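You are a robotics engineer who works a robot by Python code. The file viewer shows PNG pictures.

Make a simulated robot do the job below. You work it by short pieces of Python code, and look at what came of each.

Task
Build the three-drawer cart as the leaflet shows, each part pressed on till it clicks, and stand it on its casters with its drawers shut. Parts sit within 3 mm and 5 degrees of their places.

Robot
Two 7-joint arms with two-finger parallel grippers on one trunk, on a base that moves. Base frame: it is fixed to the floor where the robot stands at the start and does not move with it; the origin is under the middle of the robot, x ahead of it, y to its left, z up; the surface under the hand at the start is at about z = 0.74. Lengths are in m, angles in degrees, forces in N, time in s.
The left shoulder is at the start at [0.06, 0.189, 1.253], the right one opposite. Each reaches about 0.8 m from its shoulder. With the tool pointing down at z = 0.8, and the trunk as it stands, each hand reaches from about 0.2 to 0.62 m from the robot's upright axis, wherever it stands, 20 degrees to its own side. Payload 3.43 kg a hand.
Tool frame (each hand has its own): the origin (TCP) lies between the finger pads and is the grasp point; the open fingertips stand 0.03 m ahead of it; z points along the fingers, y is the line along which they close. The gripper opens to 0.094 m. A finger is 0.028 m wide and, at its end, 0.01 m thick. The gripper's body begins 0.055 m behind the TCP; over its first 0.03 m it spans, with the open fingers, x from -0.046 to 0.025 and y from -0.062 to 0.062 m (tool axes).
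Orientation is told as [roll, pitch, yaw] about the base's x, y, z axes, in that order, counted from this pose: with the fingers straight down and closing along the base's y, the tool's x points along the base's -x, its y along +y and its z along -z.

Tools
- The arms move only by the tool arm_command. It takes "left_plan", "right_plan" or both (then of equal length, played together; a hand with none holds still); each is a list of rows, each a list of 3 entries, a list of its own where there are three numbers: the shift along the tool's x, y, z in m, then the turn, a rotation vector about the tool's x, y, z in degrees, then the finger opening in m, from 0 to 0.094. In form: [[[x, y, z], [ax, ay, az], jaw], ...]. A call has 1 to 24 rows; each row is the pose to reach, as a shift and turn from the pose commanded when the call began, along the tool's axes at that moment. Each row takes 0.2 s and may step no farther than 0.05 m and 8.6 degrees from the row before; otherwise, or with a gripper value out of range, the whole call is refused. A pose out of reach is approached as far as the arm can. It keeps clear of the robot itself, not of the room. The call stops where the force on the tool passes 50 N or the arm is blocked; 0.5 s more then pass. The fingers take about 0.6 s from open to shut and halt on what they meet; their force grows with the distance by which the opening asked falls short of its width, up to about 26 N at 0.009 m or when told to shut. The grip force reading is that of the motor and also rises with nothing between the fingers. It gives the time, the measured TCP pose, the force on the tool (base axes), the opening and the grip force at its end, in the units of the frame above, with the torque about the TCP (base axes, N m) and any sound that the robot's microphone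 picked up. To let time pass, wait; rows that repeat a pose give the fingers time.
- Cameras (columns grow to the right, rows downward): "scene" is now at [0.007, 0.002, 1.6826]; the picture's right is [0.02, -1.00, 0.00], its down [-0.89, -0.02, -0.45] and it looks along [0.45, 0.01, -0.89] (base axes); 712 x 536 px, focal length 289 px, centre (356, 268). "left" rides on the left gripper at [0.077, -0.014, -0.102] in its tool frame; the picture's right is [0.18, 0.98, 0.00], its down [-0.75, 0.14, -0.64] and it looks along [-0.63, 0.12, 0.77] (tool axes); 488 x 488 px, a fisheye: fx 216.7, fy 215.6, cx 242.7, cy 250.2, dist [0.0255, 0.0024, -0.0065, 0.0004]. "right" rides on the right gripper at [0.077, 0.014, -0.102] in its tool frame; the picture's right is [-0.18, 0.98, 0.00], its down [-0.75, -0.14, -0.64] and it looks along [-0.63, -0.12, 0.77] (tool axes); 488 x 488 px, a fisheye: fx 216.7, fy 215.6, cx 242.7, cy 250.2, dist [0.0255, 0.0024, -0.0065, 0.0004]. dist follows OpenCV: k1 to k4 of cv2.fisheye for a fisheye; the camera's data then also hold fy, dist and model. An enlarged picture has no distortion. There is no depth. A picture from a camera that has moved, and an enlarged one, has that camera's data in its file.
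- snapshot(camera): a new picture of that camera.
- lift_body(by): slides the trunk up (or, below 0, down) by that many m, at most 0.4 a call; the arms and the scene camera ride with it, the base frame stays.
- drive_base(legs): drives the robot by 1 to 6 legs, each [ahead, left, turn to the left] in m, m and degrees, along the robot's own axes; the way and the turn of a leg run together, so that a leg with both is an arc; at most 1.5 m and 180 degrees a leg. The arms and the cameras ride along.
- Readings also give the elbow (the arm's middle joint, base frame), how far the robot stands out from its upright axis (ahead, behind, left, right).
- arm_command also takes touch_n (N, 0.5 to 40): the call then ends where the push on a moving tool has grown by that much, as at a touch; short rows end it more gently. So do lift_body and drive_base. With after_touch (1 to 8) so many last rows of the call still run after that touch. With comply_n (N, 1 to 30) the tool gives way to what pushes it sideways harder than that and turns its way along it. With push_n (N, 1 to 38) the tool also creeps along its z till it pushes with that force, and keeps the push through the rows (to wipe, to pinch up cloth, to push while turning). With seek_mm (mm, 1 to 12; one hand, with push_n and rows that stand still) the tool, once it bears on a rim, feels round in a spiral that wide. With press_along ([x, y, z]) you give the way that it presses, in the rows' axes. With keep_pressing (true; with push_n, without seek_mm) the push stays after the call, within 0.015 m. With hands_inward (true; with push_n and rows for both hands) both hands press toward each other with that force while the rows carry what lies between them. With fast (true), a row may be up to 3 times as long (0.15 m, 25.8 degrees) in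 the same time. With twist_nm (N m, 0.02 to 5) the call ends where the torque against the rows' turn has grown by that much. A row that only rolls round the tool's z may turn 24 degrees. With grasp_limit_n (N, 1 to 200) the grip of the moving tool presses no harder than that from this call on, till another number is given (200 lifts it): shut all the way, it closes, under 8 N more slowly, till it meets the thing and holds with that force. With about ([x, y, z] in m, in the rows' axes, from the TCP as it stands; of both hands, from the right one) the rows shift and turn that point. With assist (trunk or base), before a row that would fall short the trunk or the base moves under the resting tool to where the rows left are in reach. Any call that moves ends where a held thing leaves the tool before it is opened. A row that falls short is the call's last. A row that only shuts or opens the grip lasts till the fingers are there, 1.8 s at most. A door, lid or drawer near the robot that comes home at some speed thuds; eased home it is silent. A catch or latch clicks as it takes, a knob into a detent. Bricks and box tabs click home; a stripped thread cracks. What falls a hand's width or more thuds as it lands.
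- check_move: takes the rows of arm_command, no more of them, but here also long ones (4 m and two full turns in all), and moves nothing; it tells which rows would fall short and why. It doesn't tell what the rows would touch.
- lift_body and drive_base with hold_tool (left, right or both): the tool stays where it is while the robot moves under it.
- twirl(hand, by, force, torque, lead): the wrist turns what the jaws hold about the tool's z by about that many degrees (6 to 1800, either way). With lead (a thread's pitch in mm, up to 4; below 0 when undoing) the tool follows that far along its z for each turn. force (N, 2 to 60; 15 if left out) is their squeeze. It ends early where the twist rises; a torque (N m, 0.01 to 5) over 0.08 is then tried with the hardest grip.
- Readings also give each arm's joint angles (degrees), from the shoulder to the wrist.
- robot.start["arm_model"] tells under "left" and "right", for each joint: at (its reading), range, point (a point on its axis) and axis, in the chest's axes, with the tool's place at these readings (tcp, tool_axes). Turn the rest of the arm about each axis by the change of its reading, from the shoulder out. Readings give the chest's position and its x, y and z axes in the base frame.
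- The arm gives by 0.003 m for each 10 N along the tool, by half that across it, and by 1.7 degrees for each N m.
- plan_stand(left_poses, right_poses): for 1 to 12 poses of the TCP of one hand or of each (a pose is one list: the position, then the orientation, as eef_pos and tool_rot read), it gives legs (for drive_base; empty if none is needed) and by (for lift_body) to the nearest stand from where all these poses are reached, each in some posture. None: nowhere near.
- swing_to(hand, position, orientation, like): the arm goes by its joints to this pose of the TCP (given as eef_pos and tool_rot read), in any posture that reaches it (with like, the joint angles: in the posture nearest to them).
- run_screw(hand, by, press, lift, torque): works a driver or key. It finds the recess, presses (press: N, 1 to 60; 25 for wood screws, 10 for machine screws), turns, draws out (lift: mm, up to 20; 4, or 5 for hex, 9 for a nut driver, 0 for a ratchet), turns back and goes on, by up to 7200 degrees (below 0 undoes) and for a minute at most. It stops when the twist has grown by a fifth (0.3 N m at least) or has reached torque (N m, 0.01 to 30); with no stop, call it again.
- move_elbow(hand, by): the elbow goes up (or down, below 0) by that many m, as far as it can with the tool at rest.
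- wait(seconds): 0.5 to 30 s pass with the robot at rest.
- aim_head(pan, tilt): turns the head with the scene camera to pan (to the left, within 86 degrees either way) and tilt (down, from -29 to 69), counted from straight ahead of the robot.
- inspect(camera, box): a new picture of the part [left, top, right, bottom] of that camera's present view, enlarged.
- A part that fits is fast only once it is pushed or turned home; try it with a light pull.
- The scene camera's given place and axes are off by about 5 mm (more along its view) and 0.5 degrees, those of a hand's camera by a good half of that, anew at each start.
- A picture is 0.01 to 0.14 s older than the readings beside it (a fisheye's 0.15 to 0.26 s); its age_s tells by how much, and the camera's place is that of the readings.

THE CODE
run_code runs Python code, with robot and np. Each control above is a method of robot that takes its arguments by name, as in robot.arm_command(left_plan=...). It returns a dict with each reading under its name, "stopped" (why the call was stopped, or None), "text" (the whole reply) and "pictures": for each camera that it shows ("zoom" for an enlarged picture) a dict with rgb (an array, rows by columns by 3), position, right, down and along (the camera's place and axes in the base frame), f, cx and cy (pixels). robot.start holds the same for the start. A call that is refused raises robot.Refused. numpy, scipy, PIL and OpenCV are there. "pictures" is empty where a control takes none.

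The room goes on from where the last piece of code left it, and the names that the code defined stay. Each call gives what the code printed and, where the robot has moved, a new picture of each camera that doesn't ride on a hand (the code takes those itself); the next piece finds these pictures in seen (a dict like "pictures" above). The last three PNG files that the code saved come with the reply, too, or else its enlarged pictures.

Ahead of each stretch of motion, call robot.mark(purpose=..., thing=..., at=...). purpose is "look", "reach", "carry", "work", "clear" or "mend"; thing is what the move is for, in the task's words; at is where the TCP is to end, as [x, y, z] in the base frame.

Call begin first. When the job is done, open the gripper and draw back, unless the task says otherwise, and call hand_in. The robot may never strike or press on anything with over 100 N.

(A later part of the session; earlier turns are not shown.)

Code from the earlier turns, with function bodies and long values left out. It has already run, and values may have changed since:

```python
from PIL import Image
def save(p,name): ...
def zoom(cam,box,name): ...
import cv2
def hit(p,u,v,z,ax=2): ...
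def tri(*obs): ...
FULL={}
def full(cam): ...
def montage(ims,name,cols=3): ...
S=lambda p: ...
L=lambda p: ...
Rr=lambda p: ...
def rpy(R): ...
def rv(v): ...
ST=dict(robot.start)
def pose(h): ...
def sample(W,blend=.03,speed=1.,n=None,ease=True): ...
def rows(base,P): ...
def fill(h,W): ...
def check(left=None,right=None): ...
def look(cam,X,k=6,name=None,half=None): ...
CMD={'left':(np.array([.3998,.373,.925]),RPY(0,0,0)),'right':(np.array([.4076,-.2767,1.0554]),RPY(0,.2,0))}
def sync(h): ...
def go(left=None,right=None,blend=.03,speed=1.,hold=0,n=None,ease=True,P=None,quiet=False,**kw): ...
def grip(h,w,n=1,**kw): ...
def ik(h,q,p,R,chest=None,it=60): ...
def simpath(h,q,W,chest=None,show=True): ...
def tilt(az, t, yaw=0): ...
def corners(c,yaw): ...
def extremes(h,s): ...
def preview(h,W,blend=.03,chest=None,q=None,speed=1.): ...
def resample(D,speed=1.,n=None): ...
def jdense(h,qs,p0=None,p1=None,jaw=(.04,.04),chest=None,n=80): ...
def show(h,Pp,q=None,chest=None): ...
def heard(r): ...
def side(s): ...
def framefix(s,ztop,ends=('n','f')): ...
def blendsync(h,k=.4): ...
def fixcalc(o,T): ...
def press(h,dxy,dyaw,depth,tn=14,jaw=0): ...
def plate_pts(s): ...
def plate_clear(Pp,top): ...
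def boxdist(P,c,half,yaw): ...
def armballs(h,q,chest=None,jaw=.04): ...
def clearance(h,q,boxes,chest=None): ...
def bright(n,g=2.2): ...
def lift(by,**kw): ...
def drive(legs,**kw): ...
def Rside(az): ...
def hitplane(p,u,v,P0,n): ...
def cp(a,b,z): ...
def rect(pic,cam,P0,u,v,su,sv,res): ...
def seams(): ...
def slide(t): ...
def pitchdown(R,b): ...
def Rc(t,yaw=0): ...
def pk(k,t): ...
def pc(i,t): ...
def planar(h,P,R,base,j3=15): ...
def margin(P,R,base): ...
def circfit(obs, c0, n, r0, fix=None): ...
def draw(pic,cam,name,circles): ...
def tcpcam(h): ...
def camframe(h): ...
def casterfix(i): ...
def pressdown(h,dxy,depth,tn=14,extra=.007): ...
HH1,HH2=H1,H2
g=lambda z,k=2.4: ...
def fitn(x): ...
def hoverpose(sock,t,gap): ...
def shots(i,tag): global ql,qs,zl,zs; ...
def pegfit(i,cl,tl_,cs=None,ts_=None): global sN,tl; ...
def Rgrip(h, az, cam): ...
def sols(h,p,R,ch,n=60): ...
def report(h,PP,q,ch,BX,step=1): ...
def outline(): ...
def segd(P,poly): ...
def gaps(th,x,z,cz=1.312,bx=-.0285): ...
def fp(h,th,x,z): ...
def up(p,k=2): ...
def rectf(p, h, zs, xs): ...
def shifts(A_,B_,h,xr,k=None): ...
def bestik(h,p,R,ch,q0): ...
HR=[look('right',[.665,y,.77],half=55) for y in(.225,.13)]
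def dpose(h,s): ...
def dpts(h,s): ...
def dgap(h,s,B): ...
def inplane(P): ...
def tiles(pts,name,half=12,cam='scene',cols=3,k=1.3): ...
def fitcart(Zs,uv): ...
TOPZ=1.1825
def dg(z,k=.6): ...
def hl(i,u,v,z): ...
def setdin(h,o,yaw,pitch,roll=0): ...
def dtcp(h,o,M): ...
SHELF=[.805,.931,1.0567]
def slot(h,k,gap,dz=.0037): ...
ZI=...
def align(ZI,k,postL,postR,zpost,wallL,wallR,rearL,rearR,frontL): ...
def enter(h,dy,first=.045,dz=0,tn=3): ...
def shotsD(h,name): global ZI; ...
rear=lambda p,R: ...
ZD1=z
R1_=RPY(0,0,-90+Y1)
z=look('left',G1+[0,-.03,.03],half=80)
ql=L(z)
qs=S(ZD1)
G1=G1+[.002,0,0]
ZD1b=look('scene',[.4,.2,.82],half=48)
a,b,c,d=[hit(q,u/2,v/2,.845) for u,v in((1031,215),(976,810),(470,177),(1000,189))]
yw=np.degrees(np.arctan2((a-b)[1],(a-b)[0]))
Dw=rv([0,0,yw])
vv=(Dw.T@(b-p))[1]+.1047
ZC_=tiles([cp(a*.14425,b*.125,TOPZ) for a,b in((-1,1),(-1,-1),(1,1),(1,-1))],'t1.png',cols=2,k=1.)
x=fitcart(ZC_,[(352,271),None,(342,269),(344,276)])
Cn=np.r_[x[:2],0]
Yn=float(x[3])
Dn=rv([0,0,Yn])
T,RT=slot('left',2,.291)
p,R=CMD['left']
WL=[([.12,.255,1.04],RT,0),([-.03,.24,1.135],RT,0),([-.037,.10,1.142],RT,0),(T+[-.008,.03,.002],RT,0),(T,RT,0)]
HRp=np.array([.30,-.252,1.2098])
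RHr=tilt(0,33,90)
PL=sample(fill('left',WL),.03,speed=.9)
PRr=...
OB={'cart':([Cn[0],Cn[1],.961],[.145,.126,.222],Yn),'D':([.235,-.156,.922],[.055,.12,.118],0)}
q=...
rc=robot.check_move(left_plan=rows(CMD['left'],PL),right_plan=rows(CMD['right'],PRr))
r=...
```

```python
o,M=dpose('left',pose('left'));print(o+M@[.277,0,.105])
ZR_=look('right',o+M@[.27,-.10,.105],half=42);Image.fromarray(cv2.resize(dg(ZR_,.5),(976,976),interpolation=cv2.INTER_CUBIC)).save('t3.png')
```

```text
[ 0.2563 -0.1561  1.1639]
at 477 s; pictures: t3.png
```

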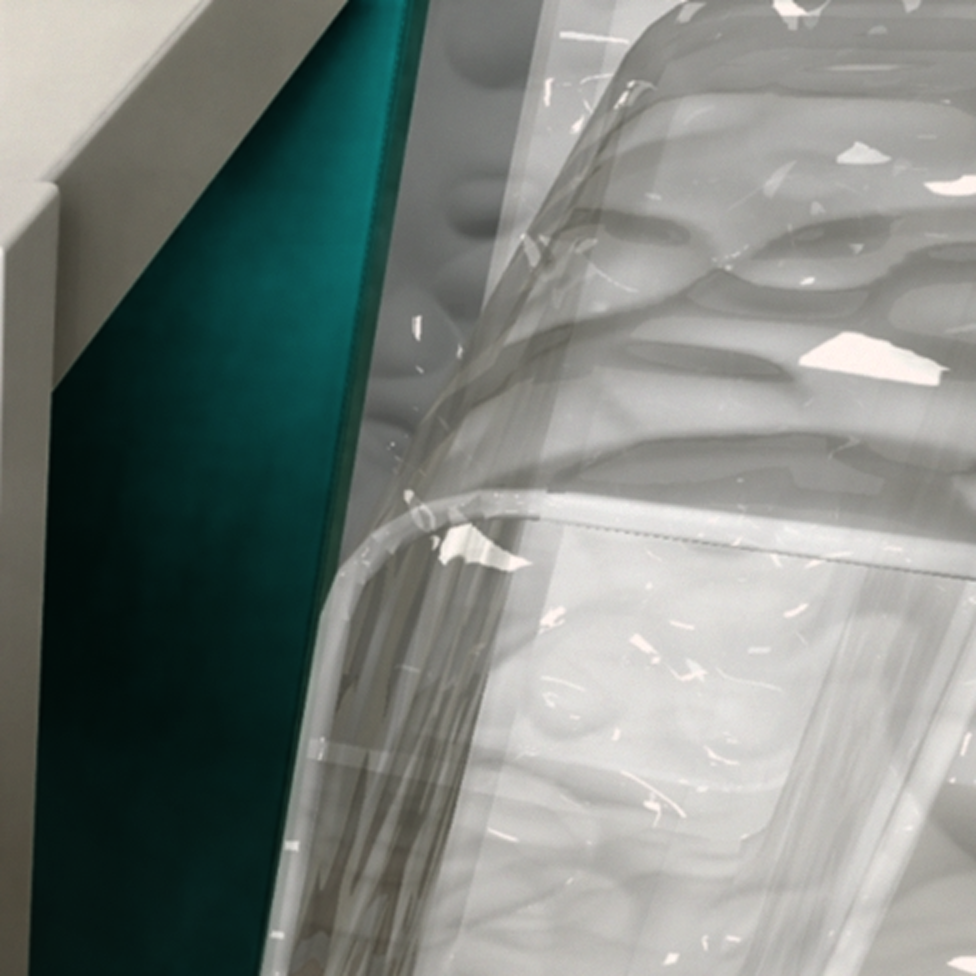

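```python
tc=hit(S(ZI[1]),465,121,1.169);tr_=hit(Rr(ZR_),57/2,187/2,1.169);offR=tc-tr_;print(tc,tr_)
for zz in(1.159,1.162,1.165,1.168):
    a=hit(Rr(ZR_),620/2,497/2,zz)+offR;b=hit(S(ZI[1]),371,290,zz);c=hit(Rr(ZR_),303/2,720/2,zz)+offR;d=hit(S(ZI[1]),280,208,zz)
    print(zz,'right wall',np.round(a[:2],4),np.round(b[:2],4),'rear',np.round(c[:2],4),np.round(d[:2],4))
print('post',hit(S(ZI[1]),223,481,1.0567),hit(S(ZI[1]),354,121,.2735,0),'front wall',hit(S(ZI[4]),372,270,1.1654))
print([np.round(hit(S(ZI[k]),*u,TOPZ),4) for k,u in((3,(354,268)),(5,(362,266)))])
```

```text
[ 0.2709 -0.2808  1.169 ] [ 0.2723 -0.2813  1.169 ]
1.159 right wall [ 0.2355 -0.2572] [ 0.24   -0.2635] rear [ 0.253  -0.2342] [ 0.258  -0.2487]
1.162 right wall [ 0.2354 -0.259 ] [ 0.2376 -0.2625] rear [ 0.2525 -0.2365] [ 0.2556 -0.2478]
1.165 right wall [ 0.2353 -0.2607] [ 0.2352 -0.2615] rear [ 0.252  -0.2387] [ 0.2531 -0.2468]
1.168 right wall [ 0.2352 -0.2624] [ 0.2329 -0.2605] rear [ 0.2515 -0.241 ] [ 0.2506 -0.2459]
post [ 0.2717 -0.2626  1.0567] [ 0.2735 -0.262   1.1651] front wall [-0.0021 -0.2588  1.1654]
[array([ 0.2697, -0.28  ,  1.1825]), array([ 0.5575, -0.2825,  1.1825])]
at 477 s; pictures: none, as the robot has not moved
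```

```python
robot.mark(purpose='work',thing='drawer',at=[float(x) for x in slot('left',2,.072)[0]])
r=enter('left',.0007,dz=-.0003)
if not r['stopped']:
    p,R=CMD['left'];d=.199-pose('left')[0][0];W=[(p+Dn[:,0]*d,R,0)];rc=check(left=W)
    if 'every row' in rc['text']: r=go(left=W,speed=.5);print('right',r['right_force'])
full('scene');z=zoom('scene',[330,150,470,310],'ins.png')
```

```text
t 479.1 stopped: None
  left [0.0243, -0.097, 1.1358] [0.5, -0.1, -90.5] F [-0.1, -0.2, -2.5] T [0.12, 0.29, -0.01] w 0.0116 g 26.6 q [-44.5, 16.9, 52.2, 86.1, -0.6, 24.3, -46.0]
  | left joints allow a turn about the tool's z of: [120.0, -210.0]
  read-cmd left [-0.8 -0.5 -0.6  0.2  0.3  0.1]
other [-1.1, -0.5, 5.6]
every row is in reach
t 481.5 stopped: None
  left [0.1996, -0.0986, 1.1358] [0.5, -0.1, -90.7] F [0.0, 0.5, -2.0] T [0.15, 0.28, -0.03] w 0.0116 g 26.4 q [-30.3, 45.4, 33.1, 55.8, -0.2, 45.1, -60.7]
  | left joints allow a turn about the tool's z of: [110.0, -230.0]
  read-cmd left [-0.2 -0.7 -0.6  0.2  0.3 -0.1]
right [-1.2, -0.3, 4.9]
at 482 s; pictures: scene, ins.png
```

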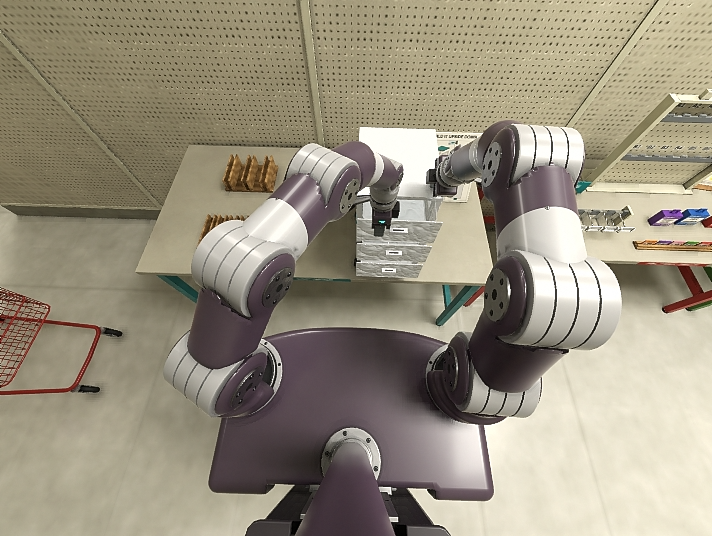

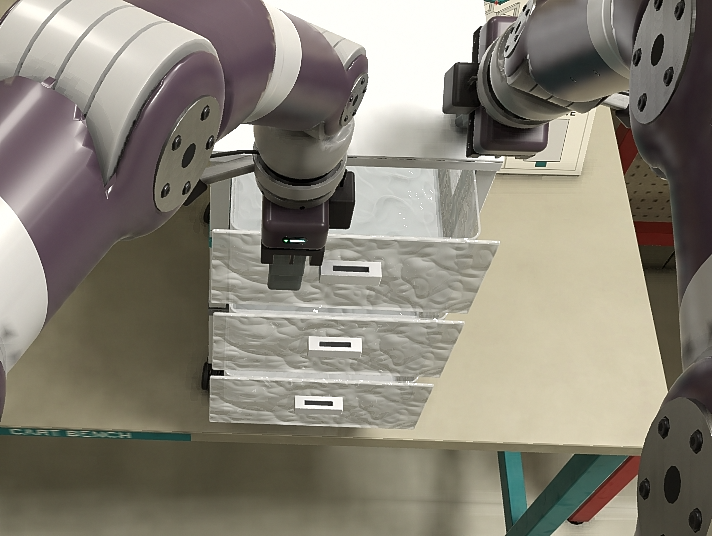

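```python
p,R=CMD['left'];pd=p-[0,0,.0028];RPu=tilt(0,45,-90+Yn);FT=.0283
XP=-.14425+.001-.004   # outer face of a shut panel, along the cart
def pushpt(k,gap): return cp(XP-gap-FT,.055,SHELF[k]+.075)
W=[(pd,R,.035),(pd+[-.004,0,.072],tilt(0,8,-90),.035),(pushpt(2,.095)+[0,0,.06],tilt(0,35,-90),0),(pushpt(2,.088),RPu,0),(pushpt(2,0),RPu,0),(pushpt(2,.09)-[0,0,.01],RPu,0),(pushpt(1,.095),RPu,0),(pushpt(1,0),RPu,0),(pushpt(1,.09)-[0,0,.01],RPu,0),(pushpt(0,.095),RPu,0),(pushpt(0,0),RPu,0)]
OB={'cart':([Cn[0],Cn[1],.961],[.149,.126,.222],Yn)}
simpath('left',np.array(ST['left_joint angles']),fill('left',W));check(left=W)
```

```text
[ 0.2   -0.098  1.134] [-30.  45.  34.  56.  -0.  44. -61.] err 0.0001 wrist [ 0.2  -0.1   1.34] elbow [0.01 0.01 1.5 ]
[ 0.196 -0.098  1.206] [-32.  31.  37.  64.  -6.  42. -54.] err 0.0000 wrist [ 0.17 -0.1   1.41] elbow [-0.02  0.02  1.56]
[ 0.146 -0.1    1.192] [-44.   1.  78.  63. -66.  26.  12.] err 0.0000 wrist [ 0.03 -0.1   1.36] elbow [-0.11  0.03  1.55]
[ 0.153 -0.1    1.132] [-47.   8.  93.  47. -95.  31.  42.] err 0.0000 wrist [ 0.01 -0.1   1.28] elbow [-0.11  0.02  1.49]
[ 0.241 -0.1    1.132] [-38.  24.  84.  30. -84.  25.  22.] err 0.0001 wrist [ 0.1  -0.1   1.28] elbow [-0.07  0.02  1.46]
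[ 0.151 -0.1    1.122] [-47.  10.  94.  45. -96.  31.  43.] err 0.0000 wrist [ 0.01 -0.1   1.27] elbow [-0.11  0.02  1.48]
[ 0.146 -0.1    1.006] [ -48.   40.   94.   20. -105.   32.   54.] err 0.0001 wrist [ 0.   -0.1   1.15] elbow [-0.1   0.01  1.38]
[ 0.241 -0.1    1.006] [-38.  57.  79.   8. -93.  25.  32.] err 0.0000 wrist [ 0.1  -0.1   1.15] elbow [-0.06  0.01  1.35]
[ 0.151 -0.1    0.996] [ -47.   45.   95.   13. -102.   32.   51.] err 0.0001 wrist [ 0.01 -0.1   1.14] elbow [-0.1   0.01  1.37]
[ 0.146 -0.1    0.88 ] [ -48.   83.   71.    2. -106.   33.   56.] err 0.0001 wrist [ 0.   -0.1   1.03] elbow [-0.1   0.    1.26]
[ 0.241 -0.1    0.88 ] [-38.  98.  44.   3. -98.  26.  37.] err 0.0001 wrist [ 0.1  -0.1   1.02] elbow [-0.05  0.01  1.23]
every row is in reach
at 482 s; pictures: scene
```

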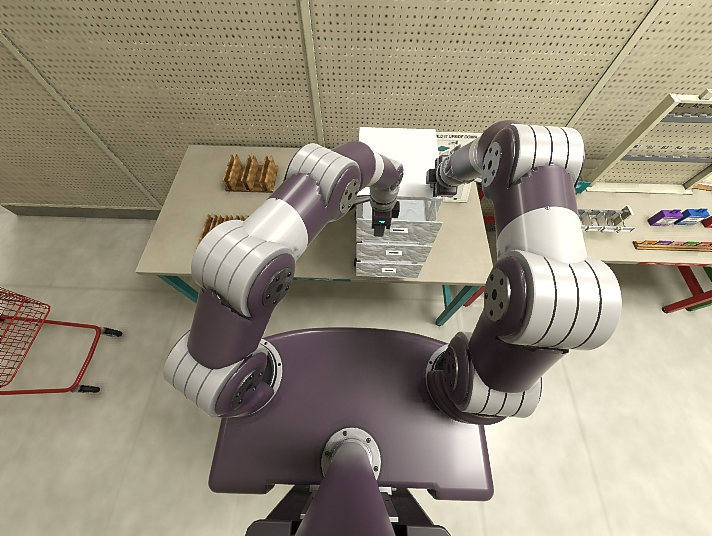

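```python
robot.mark(purpose='clear',thing='drawer',at=[float(x) for x in pd+[0,0,.08]])
r=go(P={'left':[(pd,R,0),(pd,R,.035)]},quiet=True);print(r['left_force'],r['left_width'])
def shut(k,pre):
    robot.mark(purpose='work',thing='drawer',at=[float(x) for x in pushpt(k,0)])
    r=go(left=pre+[(pushpt(k,.084),RPu,0)],blend=.015,quiet=True)
    if r['stopped']: print(r['stopped']);return r
    r=go(P={'left':[(pushpt(k,x),RPu,0) for x in(.074,.066,.054,.04,.027,.017,.011)]},quiet=True);print('sliding',r['left_force'],r['right_force'])
    if r['stopped']: print(r['stopped']);return r
    r=go(P={'left':[(pushpt(k,x),RPu,0) for x in(.007,.004,.002,.0005,-.001,-.0025,-.004,-.0055)]},touch_n=2.5);print('right',r['right_force'],r.get('heard'))
    print('gap by the model %.1f mm'%((Dn.T@(pushpt(k,0)-pose('left')[0]))[0]*1000));return r
r=shut(2,[(pd+[-.003,0,.08],tilt(0,8,-90),.035),(pushpt(2,.095)+[0,0,.075],tilt(0,33,-90),0)])
full('scene');z=zoom('scene',[330,150,470,310],'ins.png');full('left');save(FULL['left'],'ll.png')
```

```text
[0.1, -0.1, 0.2] 0.0346
sliding [0.0, -0.4, 0.3] [0.4, -0.2, 5.2]
t 488.4 stopped: stopped in row 8 (left hand): the force on the tool changed by as much as was asked; the commanded pose now lies on the row's line, as far along as the tool got
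  left [0.2435, -0.1006, 1.1313] [44.7, 0.3, -90.8] F [-0.4, -0.5, 0.3] T [-0.01, 0.0, 0.02] w 0.0 g 20.7 q [-37.4, 27.6, 73.7, 42.0, -94.0, 24.8, 31.8]
  | left joints allow a turn about the tool's z of: [240.0, -160.0]
  | stopped in row 8 (left hand): the force on the tool changed by as much as was asked; the commanded pose now lies on the row's line, as far along as the tool got
  read-cmd left [0. 0. 0. 0. 0. 0.]
right [0.8, -0.3, 0.6] None
gap by the model -2.9 mm
at 488 s; pictures: scene, ins.png, ll.png
```

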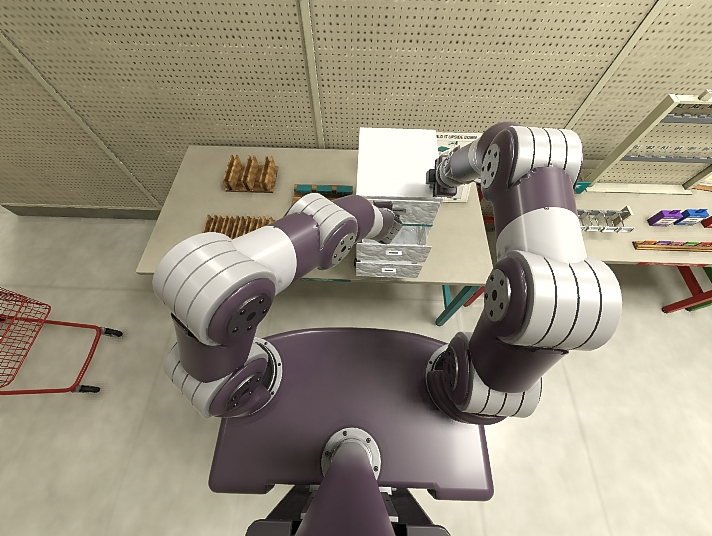

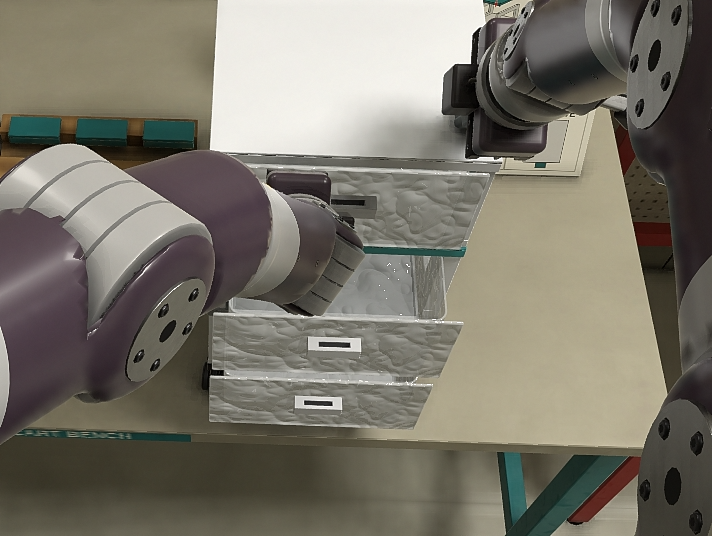

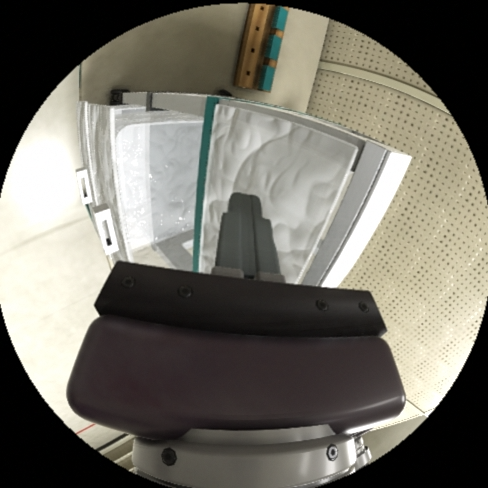

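```python
XP+=.0025
def rehold():
    sync('right');p,R=CMD['right'];return (p-[0,0,.0025],R,0)
def shut2(k):
    robot.mark(purpose='work',thing='drawer',at=[float(x) for x in pushpt(k,0)])
    hr=rehold();PL=sample(fill('left',[(pushpt(k+1,.095)-[0,0,.012],RPu,0),(pushpt(k,.10)+[0,0,.02],RPu,0),(pushpt(k,.086),RPu,0)]),.02)+[(pushpt(k,x),RPu,0) for x in(.076,.068,.055,.04,.026,.016,.009)]
    r=go(P={'left':PL,'right':[hr]*len(PL)},quiet=True);print('sliding',r['left_force'],r['right_force'],r['stopped'])
    if r['stopped']: return r
    r=go(P={'left':[(pushpt(k,x),RPu,0) for x in(.005,.0025,.0005,-.001,-.0025,-.004,-.0055)]},touch_n=2.5);print('right',r['right_force'],r.get('heard'))
    print('gap by the model %.1f mm'%((Dn.T@(pushpt(k,0)-pose('left')[0]))[0]*1000));return r
r=shut2(1)
if r['stopped'] and 'changed by' in r['stopped']: r=shut2(0)
full('scene');full('left');full('right')
ims=[g(look('right',cp(-.144,-.12,SHELF[k]+.06),half=30),1.) for k in(2,1,0)]+[g(look('left',cp(-.144,.12,SHELF[k]+.06),half=45),1.) for k in(1,0)]
montage(ims,'sh.png')
```

```text
sliding [0.6, 0.5, -0.1] [0.6, -1.5, 5.3] None
t 493.2 stopped: stopped in row 6 (left hand): the force on the tool changed by as much as was asked; the commanded pose now lies on the row's line, as far along as the tool got
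  left [0.2456, -0.101, 1.0066] [45.1, 0.4, -90.0] F [-0.5, -0.6, -0.1] T [0.03, 0.02, 0.01] w 0.0 g 19.8 q [-37.7, 58.5, 63.2, 29.4, -109.3, 27.4, 49.4]
  | left joints allow a turn about the tool's z of: [240.0, -140.0]
  | stopped in row 6 (left hand): the force on the tool changed by as much as was asked; the commanded pose now lies on the row's line, as far along as the tool got
  read-cmd left [0. 0. 0. 0. 0. 0.]
right [-0.5, 0.2, 1.7] None
gap by the model -2.6 mm
sliding [-1.0, 0.0, -0.7] [-1.2, 0.6, 5.3] None
t 498.6 stopped: stopped in row 7 (left hand): the force on the tool changed by as much as was asked; the commanded pose now lies on the row's line, as far along as the tool got
  left [0.2446, -0.1008, 0.8789] [45.1, 0.2, -90.4] F [-0.1, 0.3, -0.3] T [0.04, 0.02, -0.01] w 0.0 g 20.1 q [-37.5, 98.0, 30.7, 24.4, -113.6, 27.8, 53.9]
  | left joints allow a turn about the tool's z of: [220.0, -140.0]
  | stopped in row 7 (left hand): the force on the tool changed by as much as was asked; the commanded pose now lies on the row's line, as far along as the tool got
  read-cmd left [0. 0. 0. 0. 0. 0.]
right [0.0, -0.2, 1.9] None
gap by the model -1.6 mm
at 499 s; pictures: scene, sh.png
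```

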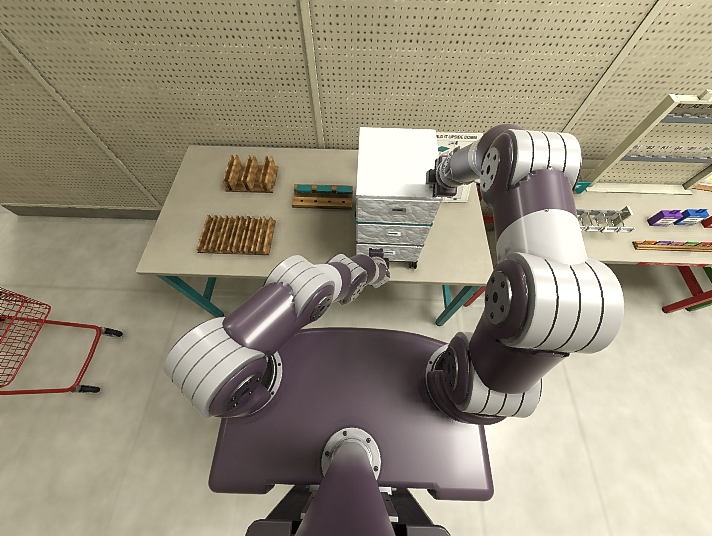

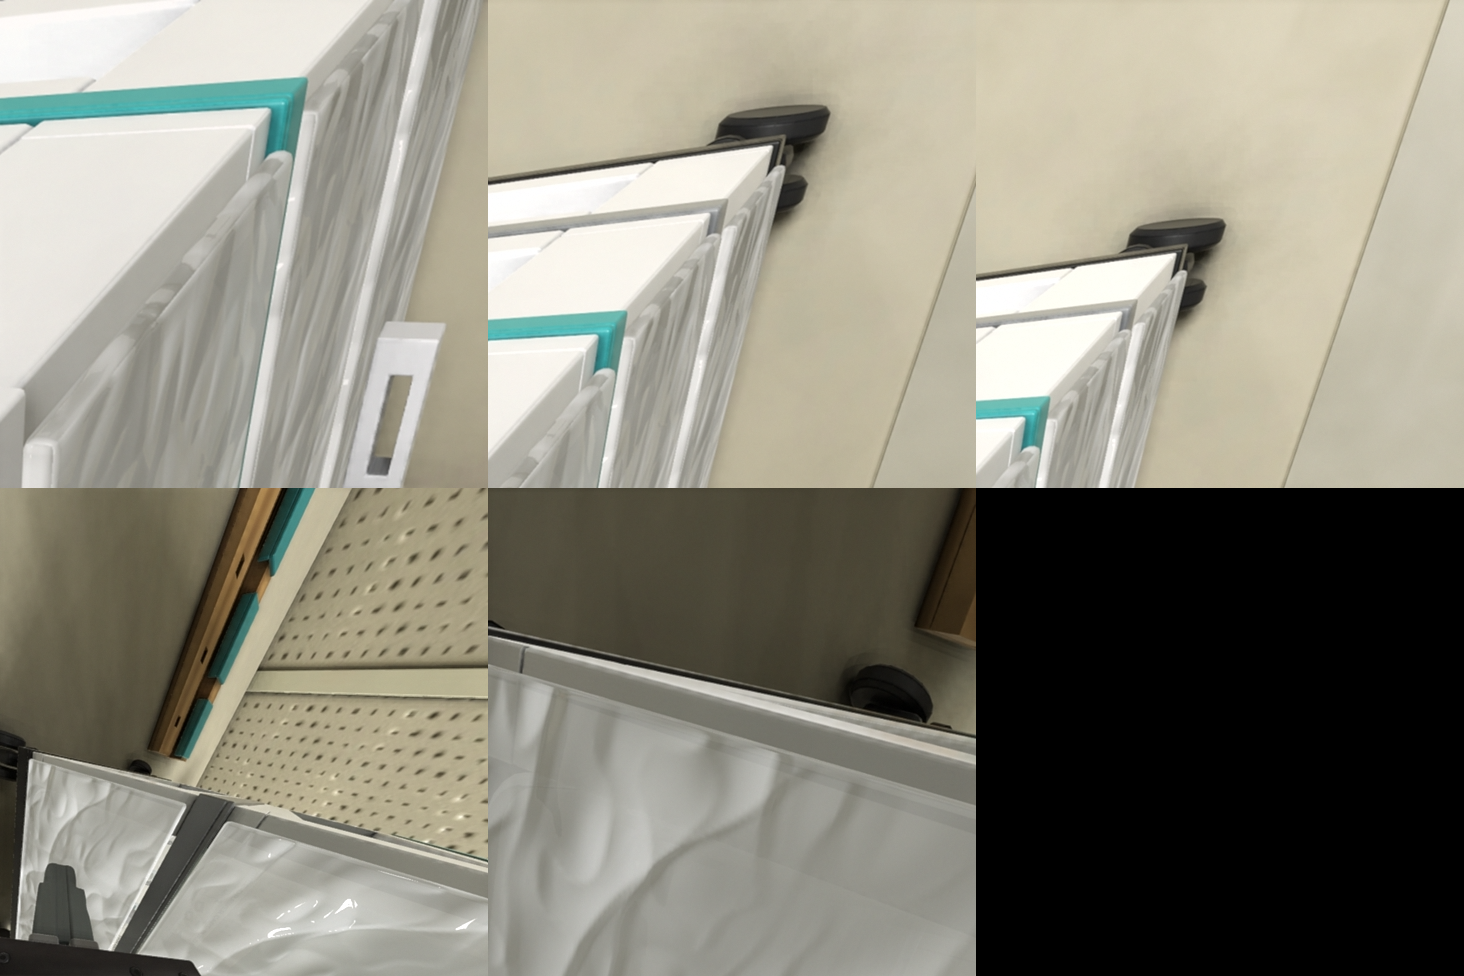

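```python
a=L(HH1[0]);b=L(HH1[1]);c=L(HH1[2]);d=Rr(HR[0])
for n,o in dict(h0_nr=[(a,100,187),(d,318,238)],h0_nl=[(a,455,242),(d,456,194)],h0_fl=[(a,414,353),(d,477,291)],h1_nr=[(b,119,208),(d,160,287)],h1_fr=[(b,169,313),(d,236,350)],h1_fl=[(b,441,354),(d,332,325)],h2_nr=[(c,166,238),(d,28,323)],h2_fr=[(c,239,313),(d,129,378)],h2_fl=[(c,422,338),(d,206,356)]).items():
    X,e=tri(*o);print(n,np.round(X,4),e)
ZH=[look('left',[.67,y,.77],half=16) for y in(.225,.13)];ZHs=look('scene',[.67,.13,.77],half=24)
montage([cv2.resize(g(z,1.6),(800,800),interpolation=cv2.INTER_CUBIC) for z in ZH],'hh.png',cols=2);Image.fromarray(g(ZHs,1.5)).resize((1424,1072),Image.BICUBIC).save('hs.png')
z=look('scene',[.69,-.36,.87],half=40);save(z,'lf.png')
```

```text
h0_nr [0.6473 0.1936 0.7747] [0.0007, 0.0007]
h0_nl [0.6468 0.2651 0.7739] [0.0007, 0.0007]
h0_fl [0.6809 0.2644 0.7752] [0.0014, 0.0014]
h1_nr [0.6474 0.0987 0.7757] [0.0009, 0.0009]
h1_fr [0.6804 0.0995 0.7755] [0.0003, 0.0003]
h1_fl [0.6803 0.1699 0.775 ] [0.0003, 0.0003]
h2_nr [0.6468 0.0043 0.7746] [0.0003, 0.0003]
h2_fr [0.6826 0.0033 0.7717] [0.0007, 0.0007]
h2_fl [0.6806 0.0739 0.7726] [0.0003, 0.0003]
at 499 s; pictures: hh.png, hs.png, lf.png
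```

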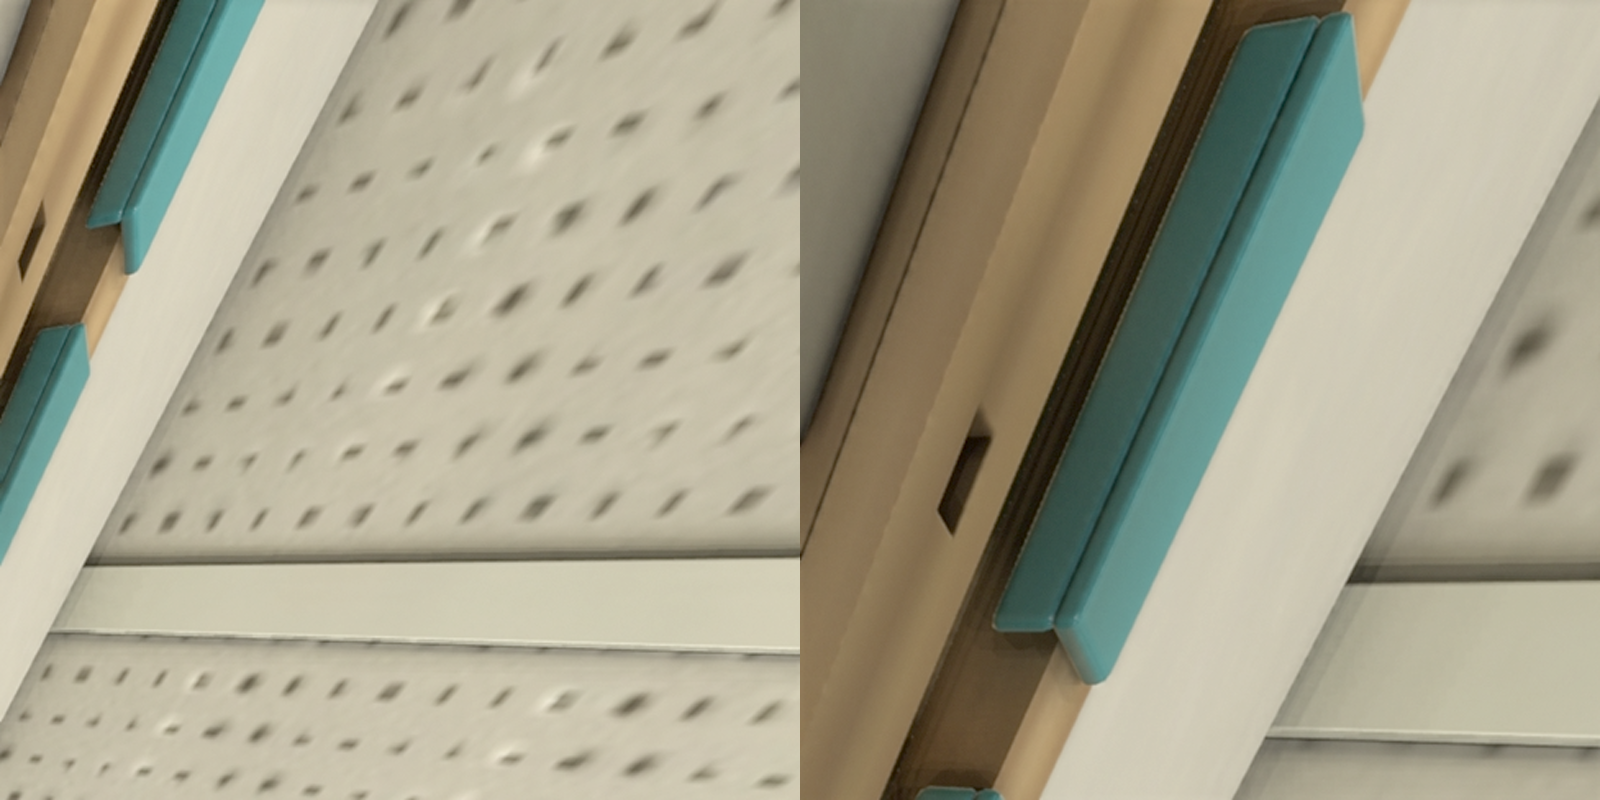

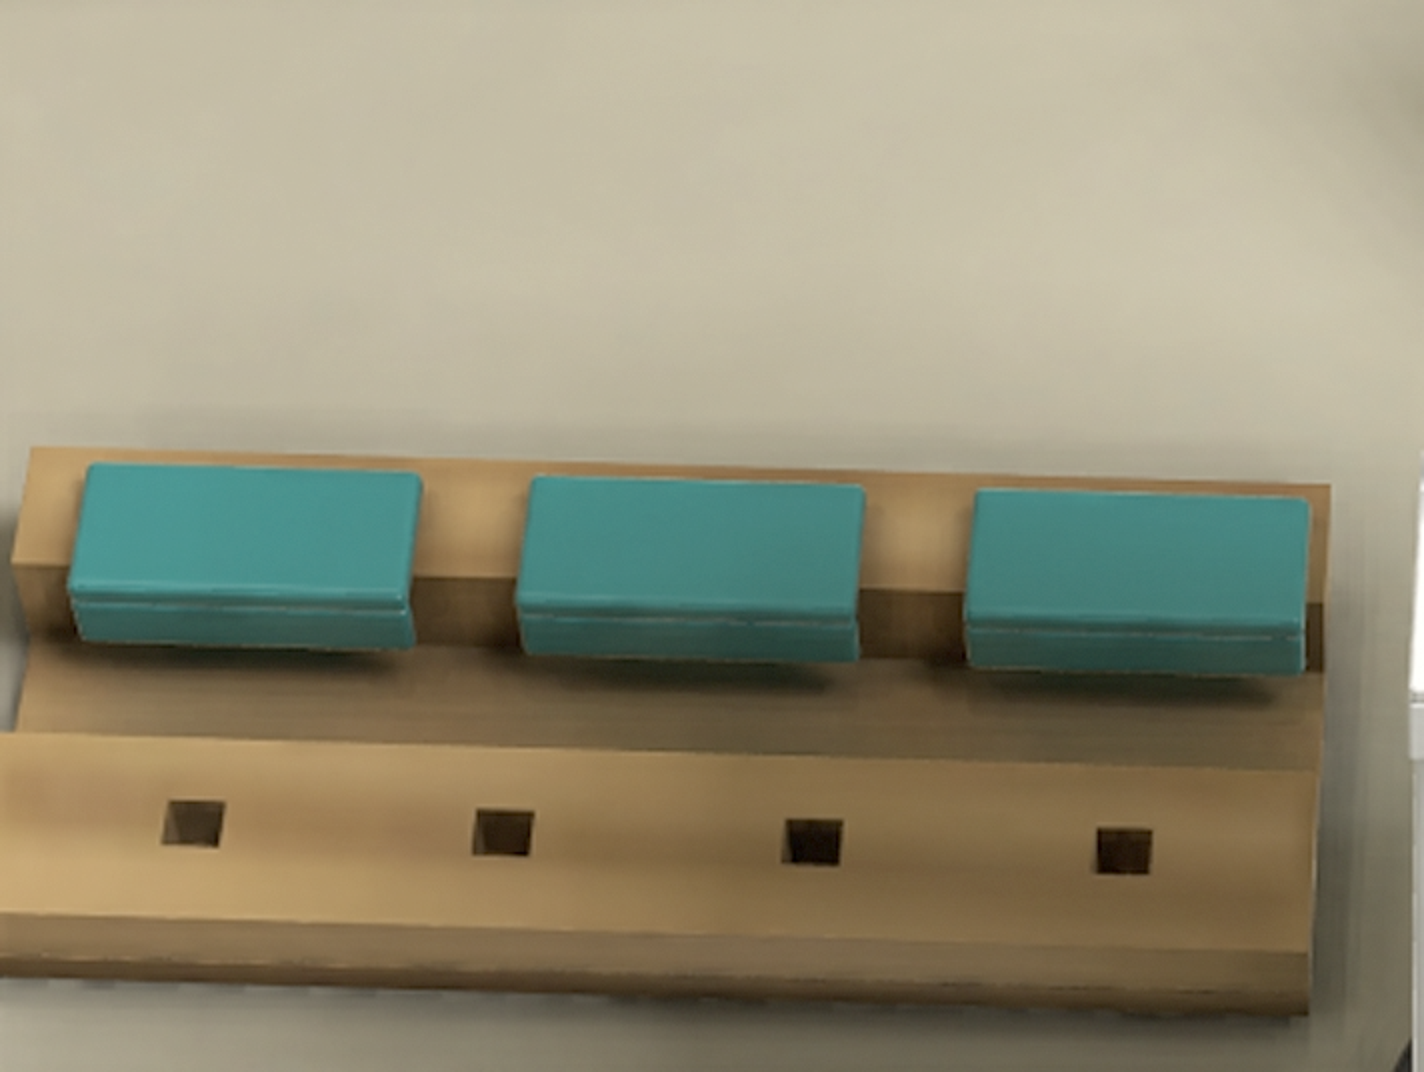

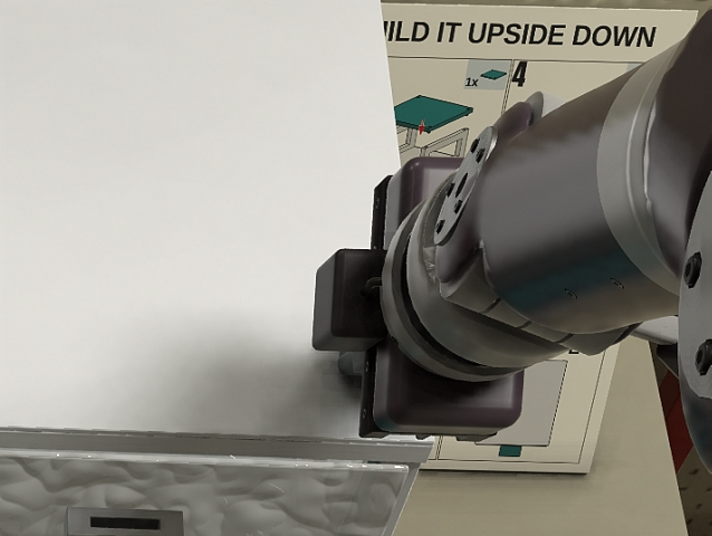

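```python
q=S(ZHs);ql=L(ZH[1])
print('plate far/near',hit(q,350,240,.7752),hit(q,345,302,.7752))
print('plate thickness, lip',[np.round(hit(q,345,v/2,.647,0)[2],4) for v in(604,617,657)])
k=488/800
print('side view: near top, under plate, lip bottom',[np.round(hit(ql,u*k,v*k,.099,1),4) for u,v in((272,622),(256,625),(193,630),(308,680),(296,684))])
for zz in(.768,.770,.772): print(zz,'ledge front',hit(q,230,289,zz),'back',hit(q,230,230,zz))
print('ledge edge by two views',tri((q,7,282),(Rr(HR[0]),486,210)))
for zz in(.748,.75,.752): print(zz,'ledge foot',hit(q,230,323,zz))
print('front ledge',hit(q,300,375,.765),hit(q,300,464,.765))
Image.fromarray(cv2.resize(g(HH1[0],1.8),(976,976),interpolation=cv2.INTER_CUBIC)).save('h0.png');Image.fromarray(cv2.resize(g(HR[1],2.),(1464,1464),interpolation=cv2.INTER_CUBIC)[600:1400]).save('h1.png')
```

```text
plate far/near [0.6811 0.1319 0.7752] [0.6468 0.1312 0.7752]
plate thickness, lip [np.float64(0.775), np.float64(0.771), np.float64(0.7585)]
side view: near top, under plate, lip bottom [array([0.6346, 0.099 , 0.7809]), array([0.6361, 0.099 , 0.7776]), array([0.6386, 0.099 , 0.7648]), array([0.6669, 0.099 , 0.7822]), array([0.6694, 0.099 , 0.7794])]
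0.768 ledge front [0.6586 0.1819 0.768 ] back [0.6915 0.1851 0.768 ]
0.77 ledge front [0.6568 0.1815 0.77  ] back [0.6897 0.1847 0.77  ]
0.772 ledge front [0.6551 0.181  0.772 ] back [0.6878 0.1843 0.772 ]
ledge edge by two views (array([0.6545, 0.2761, 0.7729]), [0.0005, 0.0005])
0.748 ledge foot [0.6575 0.1843 0.748 ]
0.75 ledge foot [0.6557 0.1839 0.75  ]
0.752 ledge foot [0.654  0.1835 0.752 ]
front ledge [0.6155 0.1486 0.765 ] [0.5685 0.1444 0.765 ]
at 499 s; pictures: h0.png, h1.png
```

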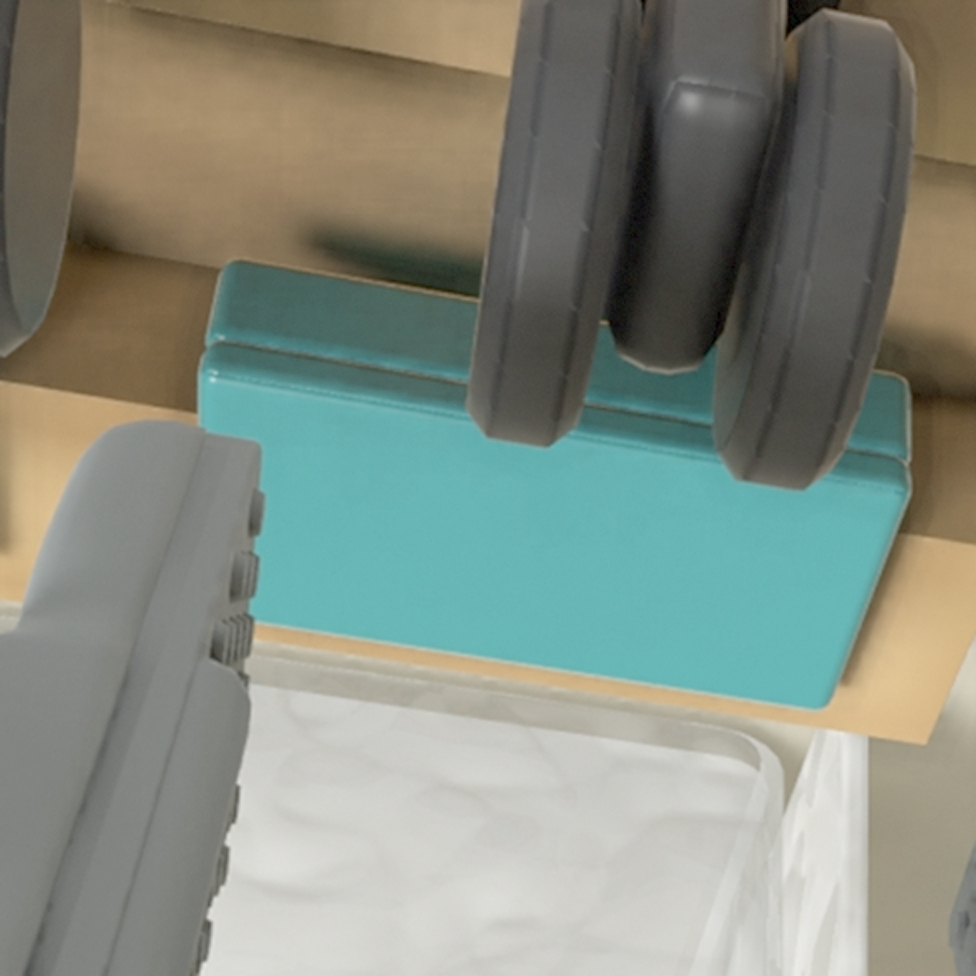

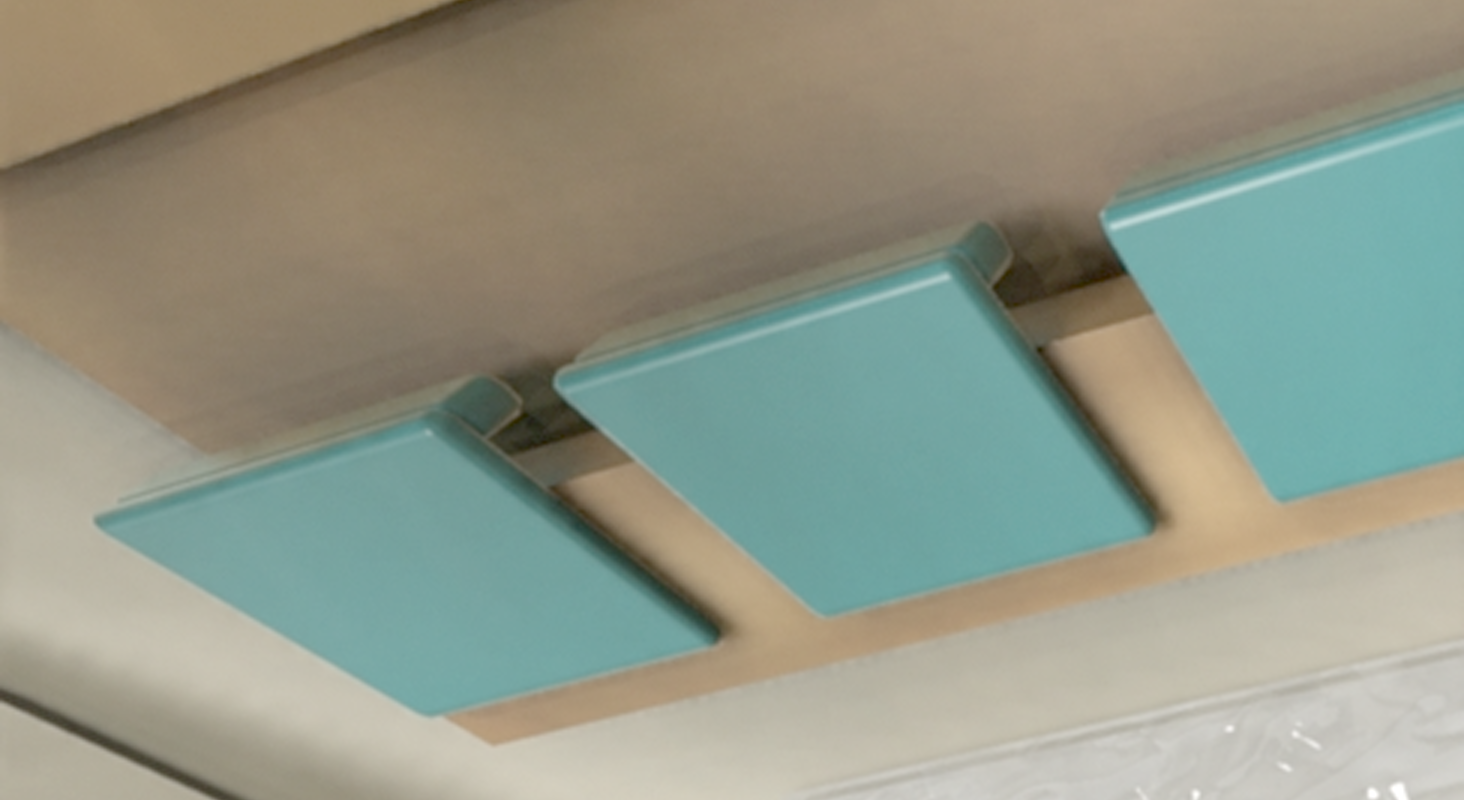

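```python
import inspect as _ins
r=robot.snapshot(camera='scene')
print(r['text'])
```

```text
taken
at 499 s; pictures: none, as the robot has not moved
```

```python
p=full('scene');Image.fromarray(cv2.resize(g(p,1.2),None,fx=2,fy=2,interpolation=cv2.INTER_CUBIC)).save('h0_scene.png')
p=full('left');Image.fromarray(cv2.resize(g(p,1.2),None,fx=2,fy=2,interpolation=cv2.INTER_CUBIC)).save('h0_left.png')
print({k:v for k,v in ST.items() if k not in('pictures','text','arm_model')})
```

```text
{'stopped': "stopped in row 7 (left hand): the force on the tool changed by as much as was asked; the commanded pose now lies on the row's line, as far along as the tool got", 'clock': 498.6, 'left_eef_pos': [0.2446, -0.1008, 0.8789], 'left_tool_rot': [45.1, 0.2, -90.4], 'left_force': [-0.1, 0.3, -0.3], 'left_ft_torque': [0.04, 0.02, -0.01], 'left_width': 0.0, 'left_grasp_force': 20.1, 'left_joint angles': [-37.5, 98.0, 30.7, 24.4, -113.6, 27.8, 53.9], 'left_elbow': [-0.0229, -0.0085, 1.2524], 'right_eef_pos': [0.3011, -0.2552, 1.2113], 'right_tool_rot': [-33.8, -0.3, 89.9], 'right_force': [0.0, -0.2, 1.9], 'right_ft_torque': [0.03, -0.06, 0.0], 'right_width': 0.0, 'right_grasp_force': 20.6, 'right_joint angles': [3.9, 17.8, 54.5, 66.6, 16.1, 7.5, -108.8], 'right_elbow': [-0.019, -0.2424, 1.5674], 'trunk travel left (down, up)': [-0.971, 0.019], 'robot x, y, heading': [-0.2911, -0.0393, 0.4], 'stands out': [0.615, 0.265, 0.28, 0.323], 'chest position': [-0.2875, -0.0413, 1.3979], 'chest axes': [[1.0, 0.0079, -0.0018], [-0.0079, 1.0, 0.0008], [0.0018, -0.0008, 1.0]], 'head pan, tilt': [1.4, 62.9], "left joints allow a turn about the tool's z of": [220.0, -140.0], 'left_mean force': [0.08, -0.38, -2.26], 'right_mean force': [-1.22, -0.11, 5.58], 'heard': 'snap', 'stopped in row 9 (left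 hand)': "the force on the tool changed by as much as was asked; the commanded pose now lies on the row's line, as far along as the tool got", 'stopped in row 4 (left hand)': "the force on the tool changed by as much as was asked; the commanded pose now lies on the row's line, as far along as the tool got", "right joints allow a turn about the tool's z of": [360.0, -70.0], 'stopped in row 10 (left hand)': "the force on the tool changed by as much as was asked; the commanded pose now lies on the row's line, as far along as the tool got", 'stopped in row 11 (left hand)': "the force on the tool changed by as much as was asked; the commanded pose now lies on the row's line, as far along as the tool got", 'stopped in row 12 (left hand)': "the force on the tool changed by as much as was asked; the commanded pose now lies on the row's line, as far along as the tool got", 'stopped in row 8 (left hand)': "the force on the tool changed by as much as was asked; the commanded pose now lies on the row's line, as far along as the tool got", 'stopped in row 9 (right hand)': "the force on the tool changed by as much as was asked; the commanded pose now lies on the row's line, as far along as the tool got", 'stopped in row 11 (right hand)': "the force on the tool changed by as much as was asked; the commanded pose now lies on the row's line, as far along as the tool got", 'stopped in row 6 (left hand)': "the force on the tool changed by as much as was asked; the commanded pose now lies on the row's line, as far along as the tool got", 'stopped in row 7 (left hand)': "the force on the tool changed by as much as was asked; the commanded pose now lies on the row's line, as far along as the tool got"}
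at 499 s; pictures: h0_scene.png, h0_left.png
```

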